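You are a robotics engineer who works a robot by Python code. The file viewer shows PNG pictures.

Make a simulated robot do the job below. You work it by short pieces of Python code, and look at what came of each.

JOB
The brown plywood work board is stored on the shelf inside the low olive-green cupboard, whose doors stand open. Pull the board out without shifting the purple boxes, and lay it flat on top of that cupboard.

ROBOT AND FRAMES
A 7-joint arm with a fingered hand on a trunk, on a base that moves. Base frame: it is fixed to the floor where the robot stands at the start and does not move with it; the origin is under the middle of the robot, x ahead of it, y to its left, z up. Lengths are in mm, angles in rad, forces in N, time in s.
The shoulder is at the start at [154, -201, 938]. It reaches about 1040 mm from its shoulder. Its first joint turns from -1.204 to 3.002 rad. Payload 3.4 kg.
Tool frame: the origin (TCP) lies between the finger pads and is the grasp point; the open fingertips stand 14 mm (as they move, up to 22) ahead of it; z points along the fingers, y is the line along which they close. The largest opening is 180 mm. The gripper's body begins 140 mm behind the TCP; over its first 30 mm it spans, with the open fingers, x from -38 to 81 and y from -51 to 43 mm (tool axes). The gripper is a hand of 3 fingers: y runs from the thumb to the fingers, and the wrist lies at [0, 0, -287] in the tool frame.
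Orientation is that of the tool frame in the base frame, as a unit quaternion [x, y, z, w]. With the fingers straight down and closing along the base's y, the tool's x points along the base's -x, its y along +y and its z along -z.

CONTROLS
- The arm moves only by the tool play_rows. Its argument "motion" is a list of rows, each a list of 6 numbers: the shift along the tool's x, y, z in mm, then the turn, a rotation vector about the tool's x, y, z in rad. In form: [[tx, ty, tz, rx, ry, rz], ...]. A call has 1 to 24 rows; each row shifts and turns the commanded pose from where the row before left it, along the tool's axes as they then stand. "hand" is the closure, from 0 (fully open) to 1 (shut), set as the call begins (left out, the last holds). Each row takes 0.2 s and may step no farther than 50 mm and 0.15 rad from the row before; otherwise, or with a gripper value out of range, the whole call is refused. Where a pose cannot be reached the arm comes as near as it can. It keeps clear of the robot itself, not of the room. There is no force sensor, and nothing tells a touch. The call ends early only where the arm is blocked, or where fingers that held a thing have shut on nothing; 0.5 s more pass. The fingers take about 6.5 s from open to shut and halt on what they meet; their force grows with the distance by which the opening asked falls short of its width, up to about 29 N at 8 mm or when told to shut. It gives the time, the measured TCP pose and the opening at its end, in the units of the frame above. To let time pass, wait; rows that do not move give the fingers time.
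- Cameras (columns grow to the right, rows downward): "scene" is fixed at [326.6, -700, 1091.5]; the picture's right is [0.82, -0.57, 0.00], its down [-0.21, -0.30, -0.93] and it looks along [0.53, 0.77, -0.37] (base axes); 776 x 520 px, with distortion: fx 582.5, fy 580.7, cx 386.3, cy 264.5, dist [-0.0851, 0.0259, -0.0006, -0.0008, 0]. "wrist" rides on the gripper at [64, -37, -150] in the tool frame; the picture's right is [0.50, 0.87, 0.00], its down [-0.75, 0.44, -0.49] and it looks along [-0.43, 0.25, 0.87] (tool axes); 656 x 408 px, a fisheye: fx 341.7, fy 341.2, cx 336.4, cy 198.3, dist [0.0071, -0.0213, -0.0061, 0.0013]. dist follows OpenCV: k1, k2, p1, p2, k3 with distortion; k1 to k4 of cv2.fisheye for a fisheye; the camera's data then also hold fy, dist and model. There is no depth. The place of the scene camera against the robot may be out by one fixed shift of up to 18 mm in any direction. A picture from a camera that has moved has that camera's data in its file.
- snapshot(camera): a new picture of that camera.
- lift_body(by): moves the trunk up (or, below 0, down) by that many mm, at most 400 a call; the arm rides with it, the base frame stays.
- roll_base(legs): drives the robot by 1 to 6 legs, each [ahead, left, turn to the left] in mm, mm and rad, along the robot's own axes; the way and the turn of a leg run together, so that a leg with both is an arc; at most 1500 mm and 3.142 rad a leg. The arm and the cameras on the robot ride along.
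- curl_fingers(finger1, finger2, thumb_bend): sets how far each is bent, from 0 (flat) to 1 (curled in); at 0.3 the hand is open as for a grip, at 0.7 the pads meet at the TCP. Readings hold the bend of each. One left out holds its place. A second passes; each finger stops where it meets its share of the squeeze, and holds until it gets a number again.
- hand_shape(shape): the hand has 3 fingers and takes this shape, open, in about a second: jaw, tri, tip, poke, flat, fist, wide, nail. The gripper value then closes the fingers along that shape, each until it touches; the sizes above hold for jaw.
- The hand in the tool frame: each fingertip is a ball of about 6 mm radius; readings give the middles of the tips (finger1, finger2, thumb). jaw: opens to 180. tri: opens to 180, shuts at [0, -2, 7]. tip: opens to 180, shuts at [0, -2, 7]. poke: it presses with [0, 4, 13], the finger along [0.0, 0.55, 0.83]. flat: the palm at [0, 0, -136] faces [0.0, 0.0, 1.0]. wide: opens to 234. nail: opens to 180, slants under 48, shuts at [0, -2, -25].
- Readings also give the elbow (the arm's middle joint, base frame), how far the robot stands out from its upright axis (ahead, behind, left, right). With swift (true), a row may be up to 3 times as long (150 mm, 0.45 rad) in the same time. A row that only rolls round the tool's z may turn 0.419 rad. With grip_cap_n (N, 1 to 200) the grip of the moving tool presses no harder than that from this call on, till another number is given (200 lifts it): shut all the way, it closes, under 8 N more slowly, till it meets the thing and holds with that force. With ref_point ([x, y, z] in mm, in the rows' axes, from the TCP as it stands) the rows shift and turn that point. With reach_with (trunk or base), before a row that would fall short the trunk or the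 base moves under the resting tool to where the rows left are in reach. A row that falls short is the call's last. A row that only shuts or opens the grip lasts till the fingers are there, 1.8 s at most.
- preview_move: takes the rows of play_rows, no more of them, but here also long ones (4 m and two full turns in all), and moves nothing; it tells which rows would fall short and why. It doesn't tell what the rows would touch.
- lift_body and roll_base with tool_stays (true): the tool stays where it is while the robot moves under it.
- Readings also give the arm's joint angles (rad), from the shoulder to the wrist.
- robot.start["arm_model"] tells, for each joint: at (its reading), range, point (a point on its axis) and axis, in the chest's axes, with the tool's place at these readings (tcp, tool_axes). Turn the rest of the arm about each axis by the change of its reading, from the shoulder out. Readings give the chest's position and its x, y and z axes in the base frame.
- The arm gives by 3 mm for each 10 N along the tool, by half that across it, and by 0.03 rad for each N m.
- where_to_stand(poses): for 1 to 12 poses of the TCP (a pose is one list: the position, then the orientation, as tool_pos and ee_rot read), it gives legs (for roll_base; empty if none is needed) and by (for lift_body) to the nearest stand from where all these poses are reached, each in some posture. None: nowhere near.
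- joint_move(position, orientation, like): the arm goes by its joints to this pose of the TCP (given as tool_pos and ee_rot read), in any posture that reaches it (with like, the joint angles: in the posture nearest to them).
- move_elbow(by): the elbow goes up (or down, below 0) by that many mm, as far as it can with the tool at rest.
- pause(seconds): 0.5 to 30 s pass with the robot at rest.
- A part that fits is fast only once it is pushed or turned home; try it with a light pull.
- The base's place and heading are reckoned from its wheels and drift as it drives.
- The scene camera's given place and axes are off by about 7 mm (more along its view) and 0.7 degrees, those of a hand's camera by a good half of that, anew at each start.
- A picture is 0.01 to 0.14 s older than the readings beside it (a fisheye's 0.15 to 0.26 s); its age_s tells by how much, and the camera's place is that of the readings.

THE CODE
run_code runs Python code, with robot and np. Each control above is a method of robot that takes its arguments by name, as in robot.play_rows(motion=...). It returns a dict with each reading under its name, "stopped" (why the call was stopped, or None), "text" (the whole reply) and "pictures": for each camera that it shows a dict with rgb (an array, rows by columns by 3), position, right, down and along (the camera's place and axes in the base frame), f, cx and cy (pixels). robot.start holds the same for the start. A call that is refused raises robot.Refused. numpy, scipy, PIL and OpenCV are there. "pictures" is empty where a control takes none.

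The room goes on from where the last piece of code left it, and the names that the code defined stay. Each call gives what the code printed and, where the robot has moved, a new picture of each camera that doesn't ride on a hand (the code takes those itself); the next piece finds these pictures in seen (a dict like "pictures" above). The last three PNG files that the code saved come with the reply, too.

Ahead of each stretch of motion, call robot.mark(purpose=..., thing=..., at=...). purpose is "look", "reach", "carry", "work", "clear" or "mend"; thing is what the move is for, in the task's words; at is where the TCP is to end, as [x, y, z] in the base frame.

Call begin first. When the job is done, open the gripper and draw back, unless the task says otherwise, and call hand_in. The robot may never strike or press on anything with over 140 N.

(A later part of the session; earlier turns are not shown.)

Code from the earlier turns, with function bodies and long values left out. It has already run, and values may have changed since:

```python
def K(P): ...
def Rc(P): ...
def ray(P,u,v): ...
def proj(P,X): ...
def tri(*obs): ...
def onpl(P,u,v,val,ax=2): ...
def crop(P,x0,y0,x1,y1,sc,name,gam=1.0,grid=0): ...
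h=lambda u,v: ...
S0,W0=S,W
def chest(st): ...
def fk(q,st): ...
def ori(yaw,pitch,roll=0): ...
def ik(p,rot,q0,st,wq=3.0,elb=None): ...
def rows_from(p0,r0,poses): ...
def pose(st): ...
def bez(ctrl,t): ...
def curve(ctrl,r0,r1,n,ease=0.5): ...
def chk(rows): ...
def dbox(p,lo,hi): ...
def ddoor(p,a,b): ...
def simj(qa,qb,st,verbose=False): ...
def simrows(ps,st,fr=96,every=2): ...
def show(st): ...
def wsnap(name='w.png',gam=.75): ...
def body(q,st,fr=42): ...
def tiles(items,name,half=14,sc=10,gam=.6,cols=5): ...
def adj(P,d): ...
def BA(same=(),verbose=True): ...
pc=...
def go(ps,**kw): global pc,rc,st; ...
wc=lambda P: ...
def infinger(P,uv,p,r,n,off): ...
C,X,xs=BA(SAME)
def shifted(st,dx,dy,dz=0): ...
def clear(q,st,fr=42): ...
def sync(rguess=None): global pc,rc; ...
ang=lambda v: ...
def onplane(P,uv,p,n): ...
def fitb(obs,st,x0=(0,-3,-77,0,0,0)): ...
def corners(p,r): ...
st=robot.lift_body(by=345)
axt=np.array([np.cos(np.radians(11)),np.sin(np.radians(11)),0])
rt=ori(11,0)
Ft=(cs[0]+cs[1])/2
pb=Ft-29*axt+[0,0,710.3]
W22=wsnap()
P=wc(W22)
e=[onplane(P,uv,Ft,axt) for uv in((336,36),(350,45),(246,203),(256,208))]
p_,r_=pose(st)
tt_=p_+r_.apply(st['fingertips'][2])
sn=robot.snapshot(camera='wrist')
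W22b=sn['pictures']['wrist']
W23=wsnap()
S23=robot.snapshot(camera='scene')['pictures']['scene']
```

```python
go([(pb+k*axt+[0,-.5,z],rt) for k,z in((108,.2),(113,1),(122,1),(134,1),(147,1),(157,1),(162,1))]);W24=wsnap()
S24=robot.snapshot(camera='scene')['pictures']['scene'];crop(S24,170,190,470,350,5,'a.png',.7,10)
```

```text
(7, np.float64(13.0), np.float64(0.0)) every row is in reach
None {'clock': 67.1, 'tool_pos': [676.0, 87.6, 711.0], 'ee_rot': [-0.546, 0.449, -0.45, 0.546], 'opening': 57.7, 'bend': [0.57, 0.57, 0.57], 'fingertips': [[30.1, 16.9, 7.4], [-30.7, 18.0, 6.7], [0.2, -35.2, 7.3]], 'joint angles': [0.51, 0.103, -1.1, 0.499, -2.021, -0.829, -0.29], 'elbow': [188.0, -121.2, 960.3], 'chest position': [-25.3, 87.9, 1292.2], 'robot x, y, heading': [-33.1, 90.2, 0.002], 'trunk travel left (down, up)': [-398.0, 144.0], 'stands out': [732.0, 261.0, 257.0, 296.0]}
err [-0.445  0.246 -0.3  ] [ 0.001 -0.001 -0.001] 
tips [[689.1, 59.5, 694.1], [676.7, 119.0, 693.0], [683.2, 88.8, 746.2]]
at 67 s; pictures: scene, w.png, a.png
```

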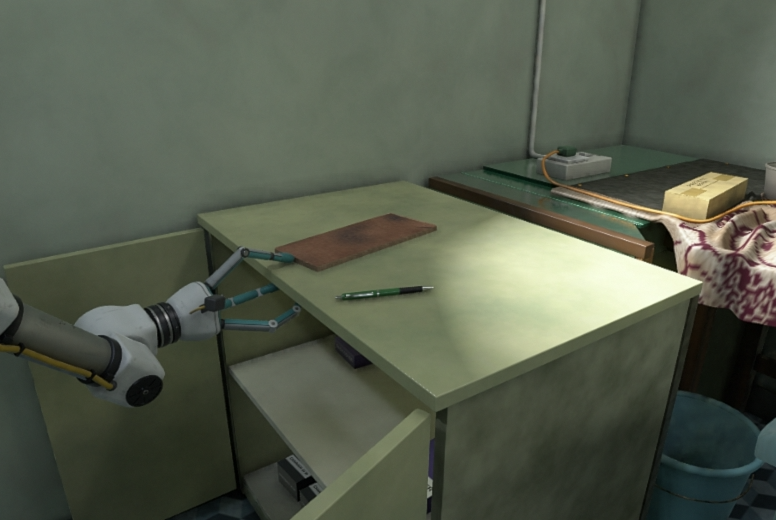

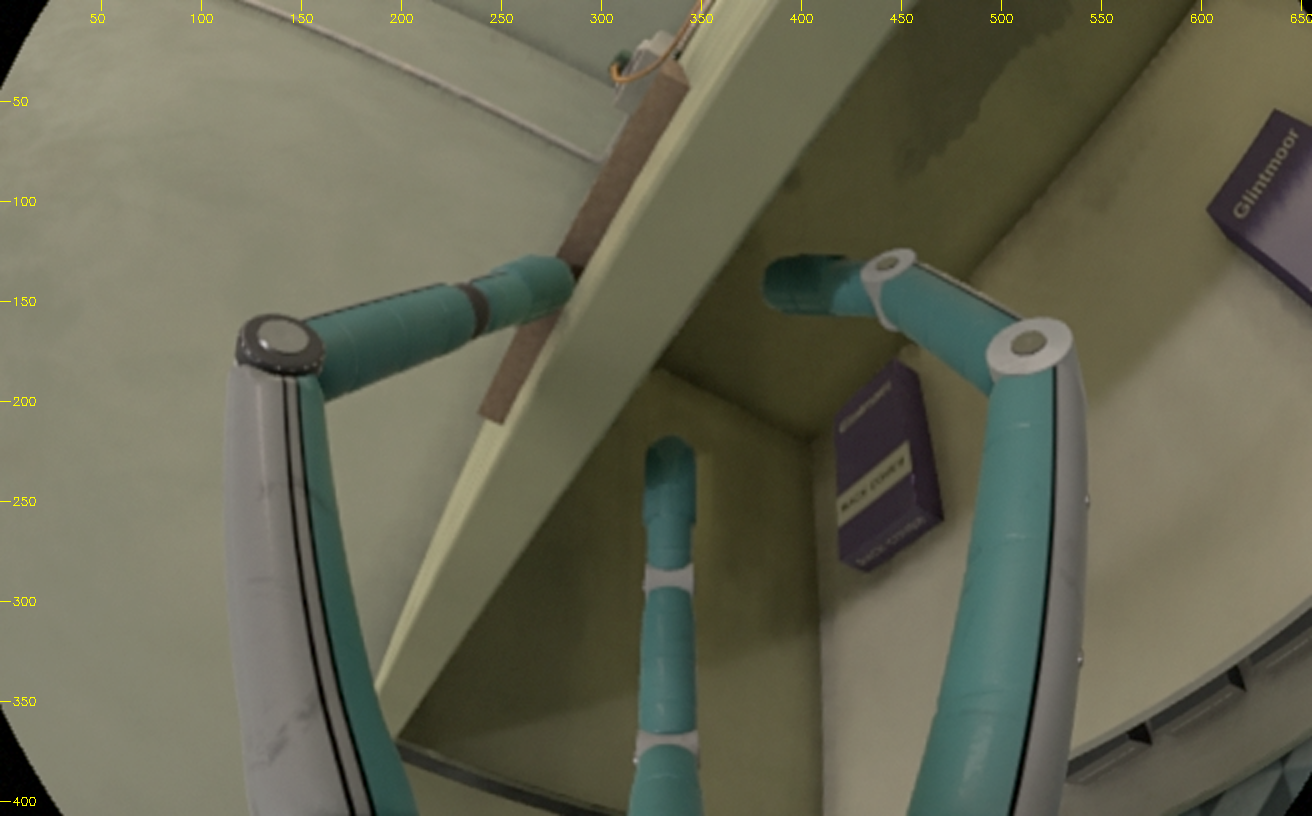

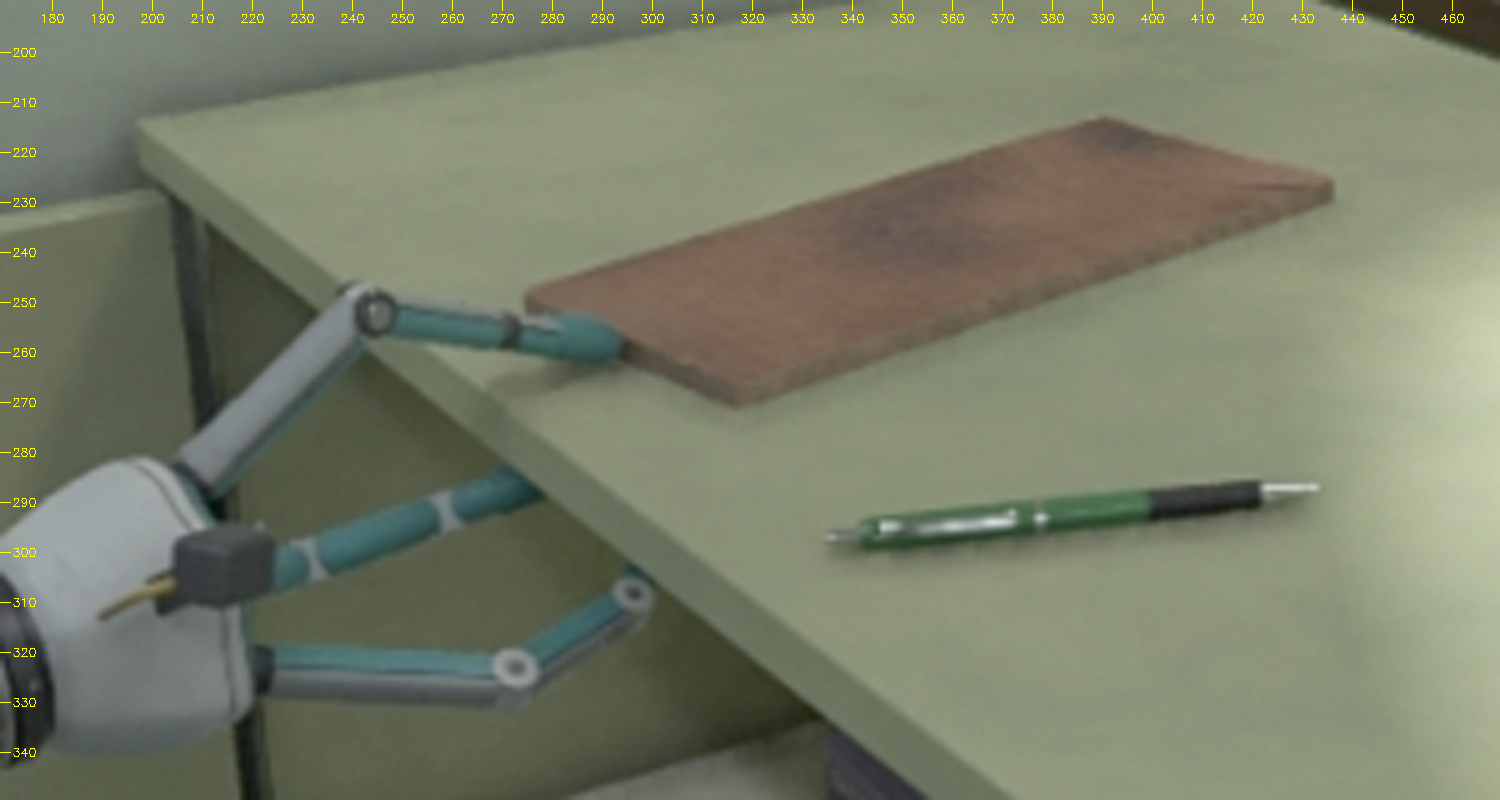

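```python
pe=pc-200*axt+[0,0,45]
robot.mark(purpose='clear',thing='brown plywood work board',at=pe.tolist())
go(curve([pc,pc-130*axt+[0,0,3],pe],rt,rt,14,ease=.7),hand=0.0)
W25=wsnap();S25=robot.snapshot(camera='scene')['pictures']['scene']
print('board corners',[onpl(C['S'],*uv,746).round().tolist() for uv in((275,248.5),(317,266),(436,225.5),(390,213))])
P=wc(W25);u=proj(P,[[725.7,-78,378],[904,260.5,378]]);print(u)
tiles([(S0,355,368,'L start'),(S25,355,368,'L end'),(S0,429,490,'R start'),(S25,429,490,'R end'),(P,*u[0],'R pred'),(S0,338,298,'pen start'),(S25,338,298,'pen end'),(S0,300,508,'door start'),(S25,300,508,'door end'),(P,*u[1],'L pred'),(S0,10,266,'Ldoor start'),(S25,10,266,'Ldoor end')],'a.png')
```

```text
(14, np.float64(20.4), np.float64(0.0)) every row is in reach
None {'clock': 70.3, 'tool_pos': [480.2, 49.5, 755.6], 'ee_rot': [-0.545, 0.449, -0.45, 0.546], 'opening': 180.0, 'bend': [0.3, 0.3, 0.29], 'fingertips': [[83.8, 47.3, 7.6], [-84.9, 47.6, 9.0], [-0.1, -97.1, 6.8]], 'joint angles': [0.052, 0.463, -1.021, 1.328, -1.852, -0.874, -0.749], 'elbow': [22.7, -256.9, 936.3], 'chest position': [-26.1, 87.0, 1293.0], 'robot x, y, heading': [-33.1, 90.2, 0.002], 'trunk travel left (down, up)': [-398.0, 144.0], 'stands out': [544.0, 261.0, 257.0, 438.0]}
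err [ 0.08   0.308 -0.7  ] [ 0.002 -0.    -0.   ] 
tips [[503.8, -31.3, 708.3], [472.9, 134.6, 708.0], [486.7, 50.9, 852.7]]
board corners [[683.0, 144.0, 746.0], [705.0, 36.0, 746.0], [984.0, 92.0, 746.0], [958.0, 206.0, 746.0]]
[[615.953 143.643]
 [457.47  209.316]]
at 70 s; pictures: scene, w.png, a.png
```

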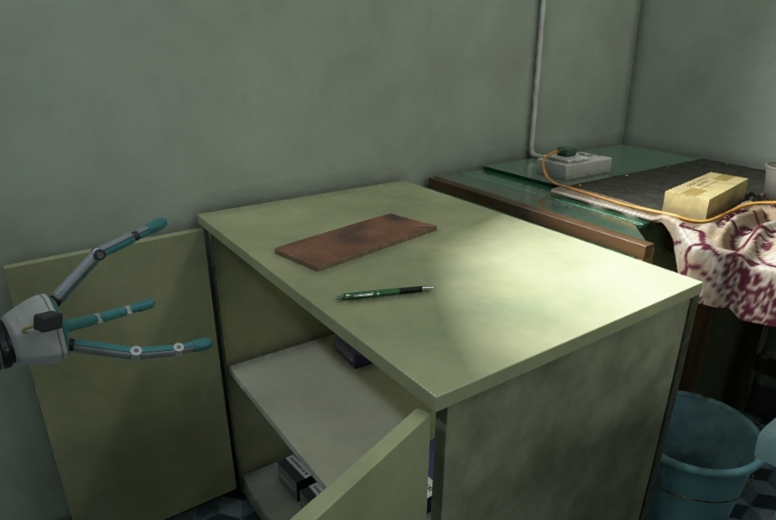

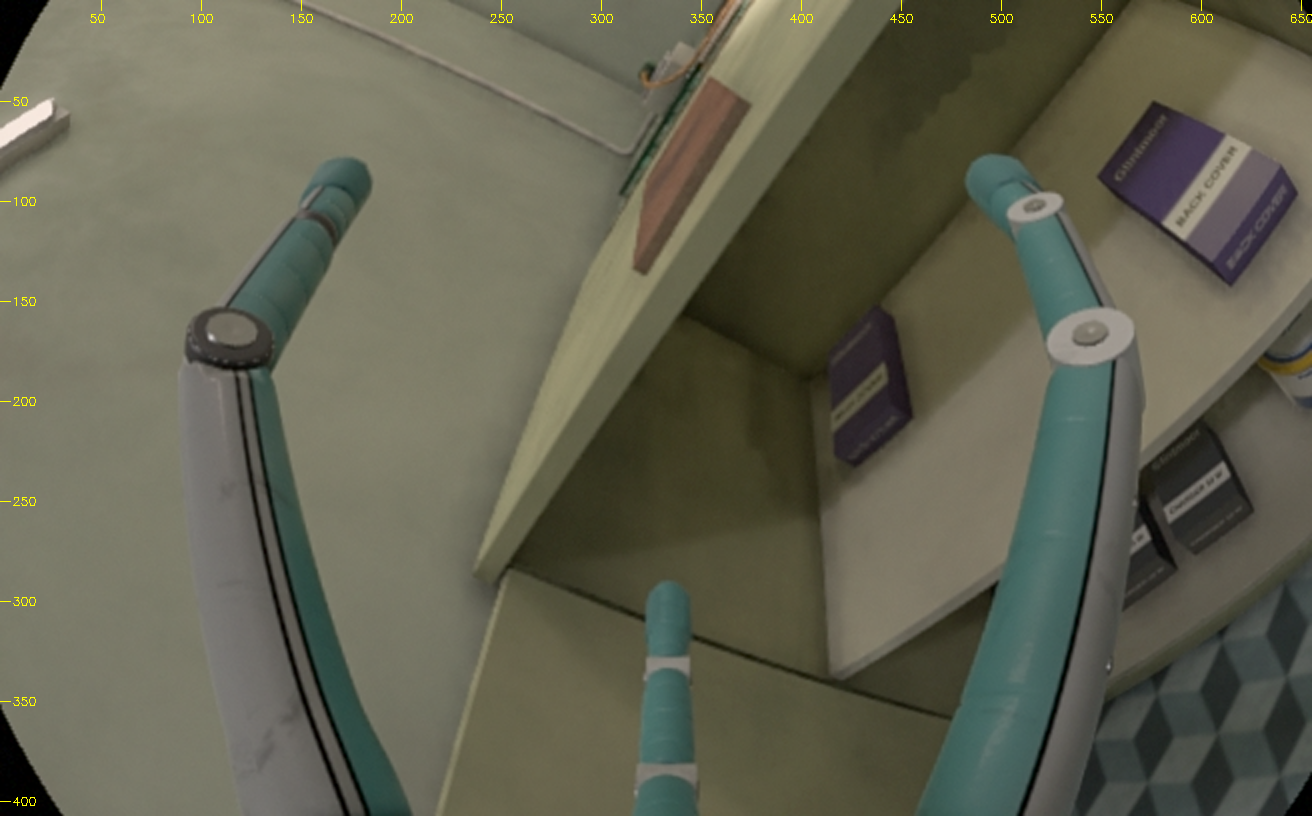

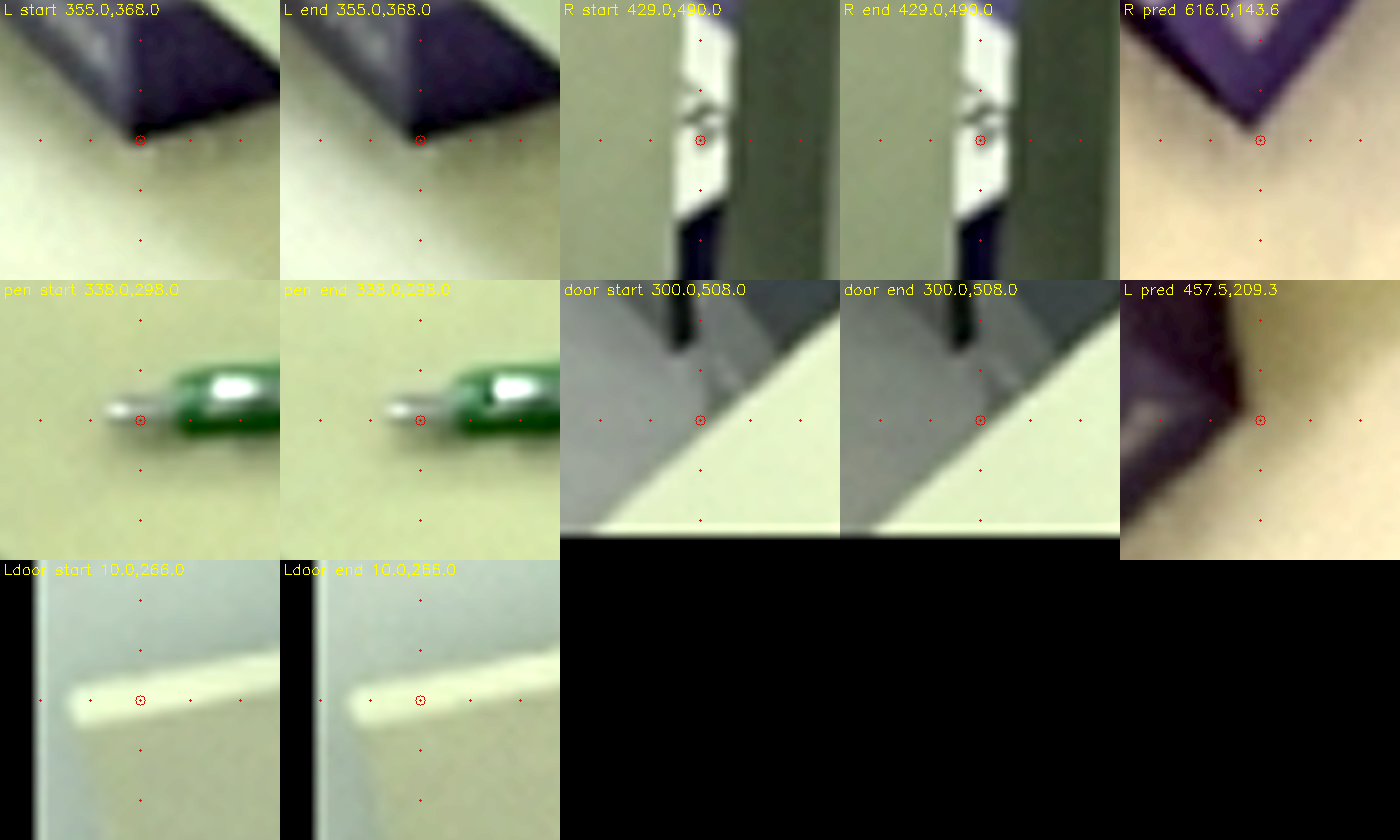

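Request:
hand_in()

```text
Handed in.
```

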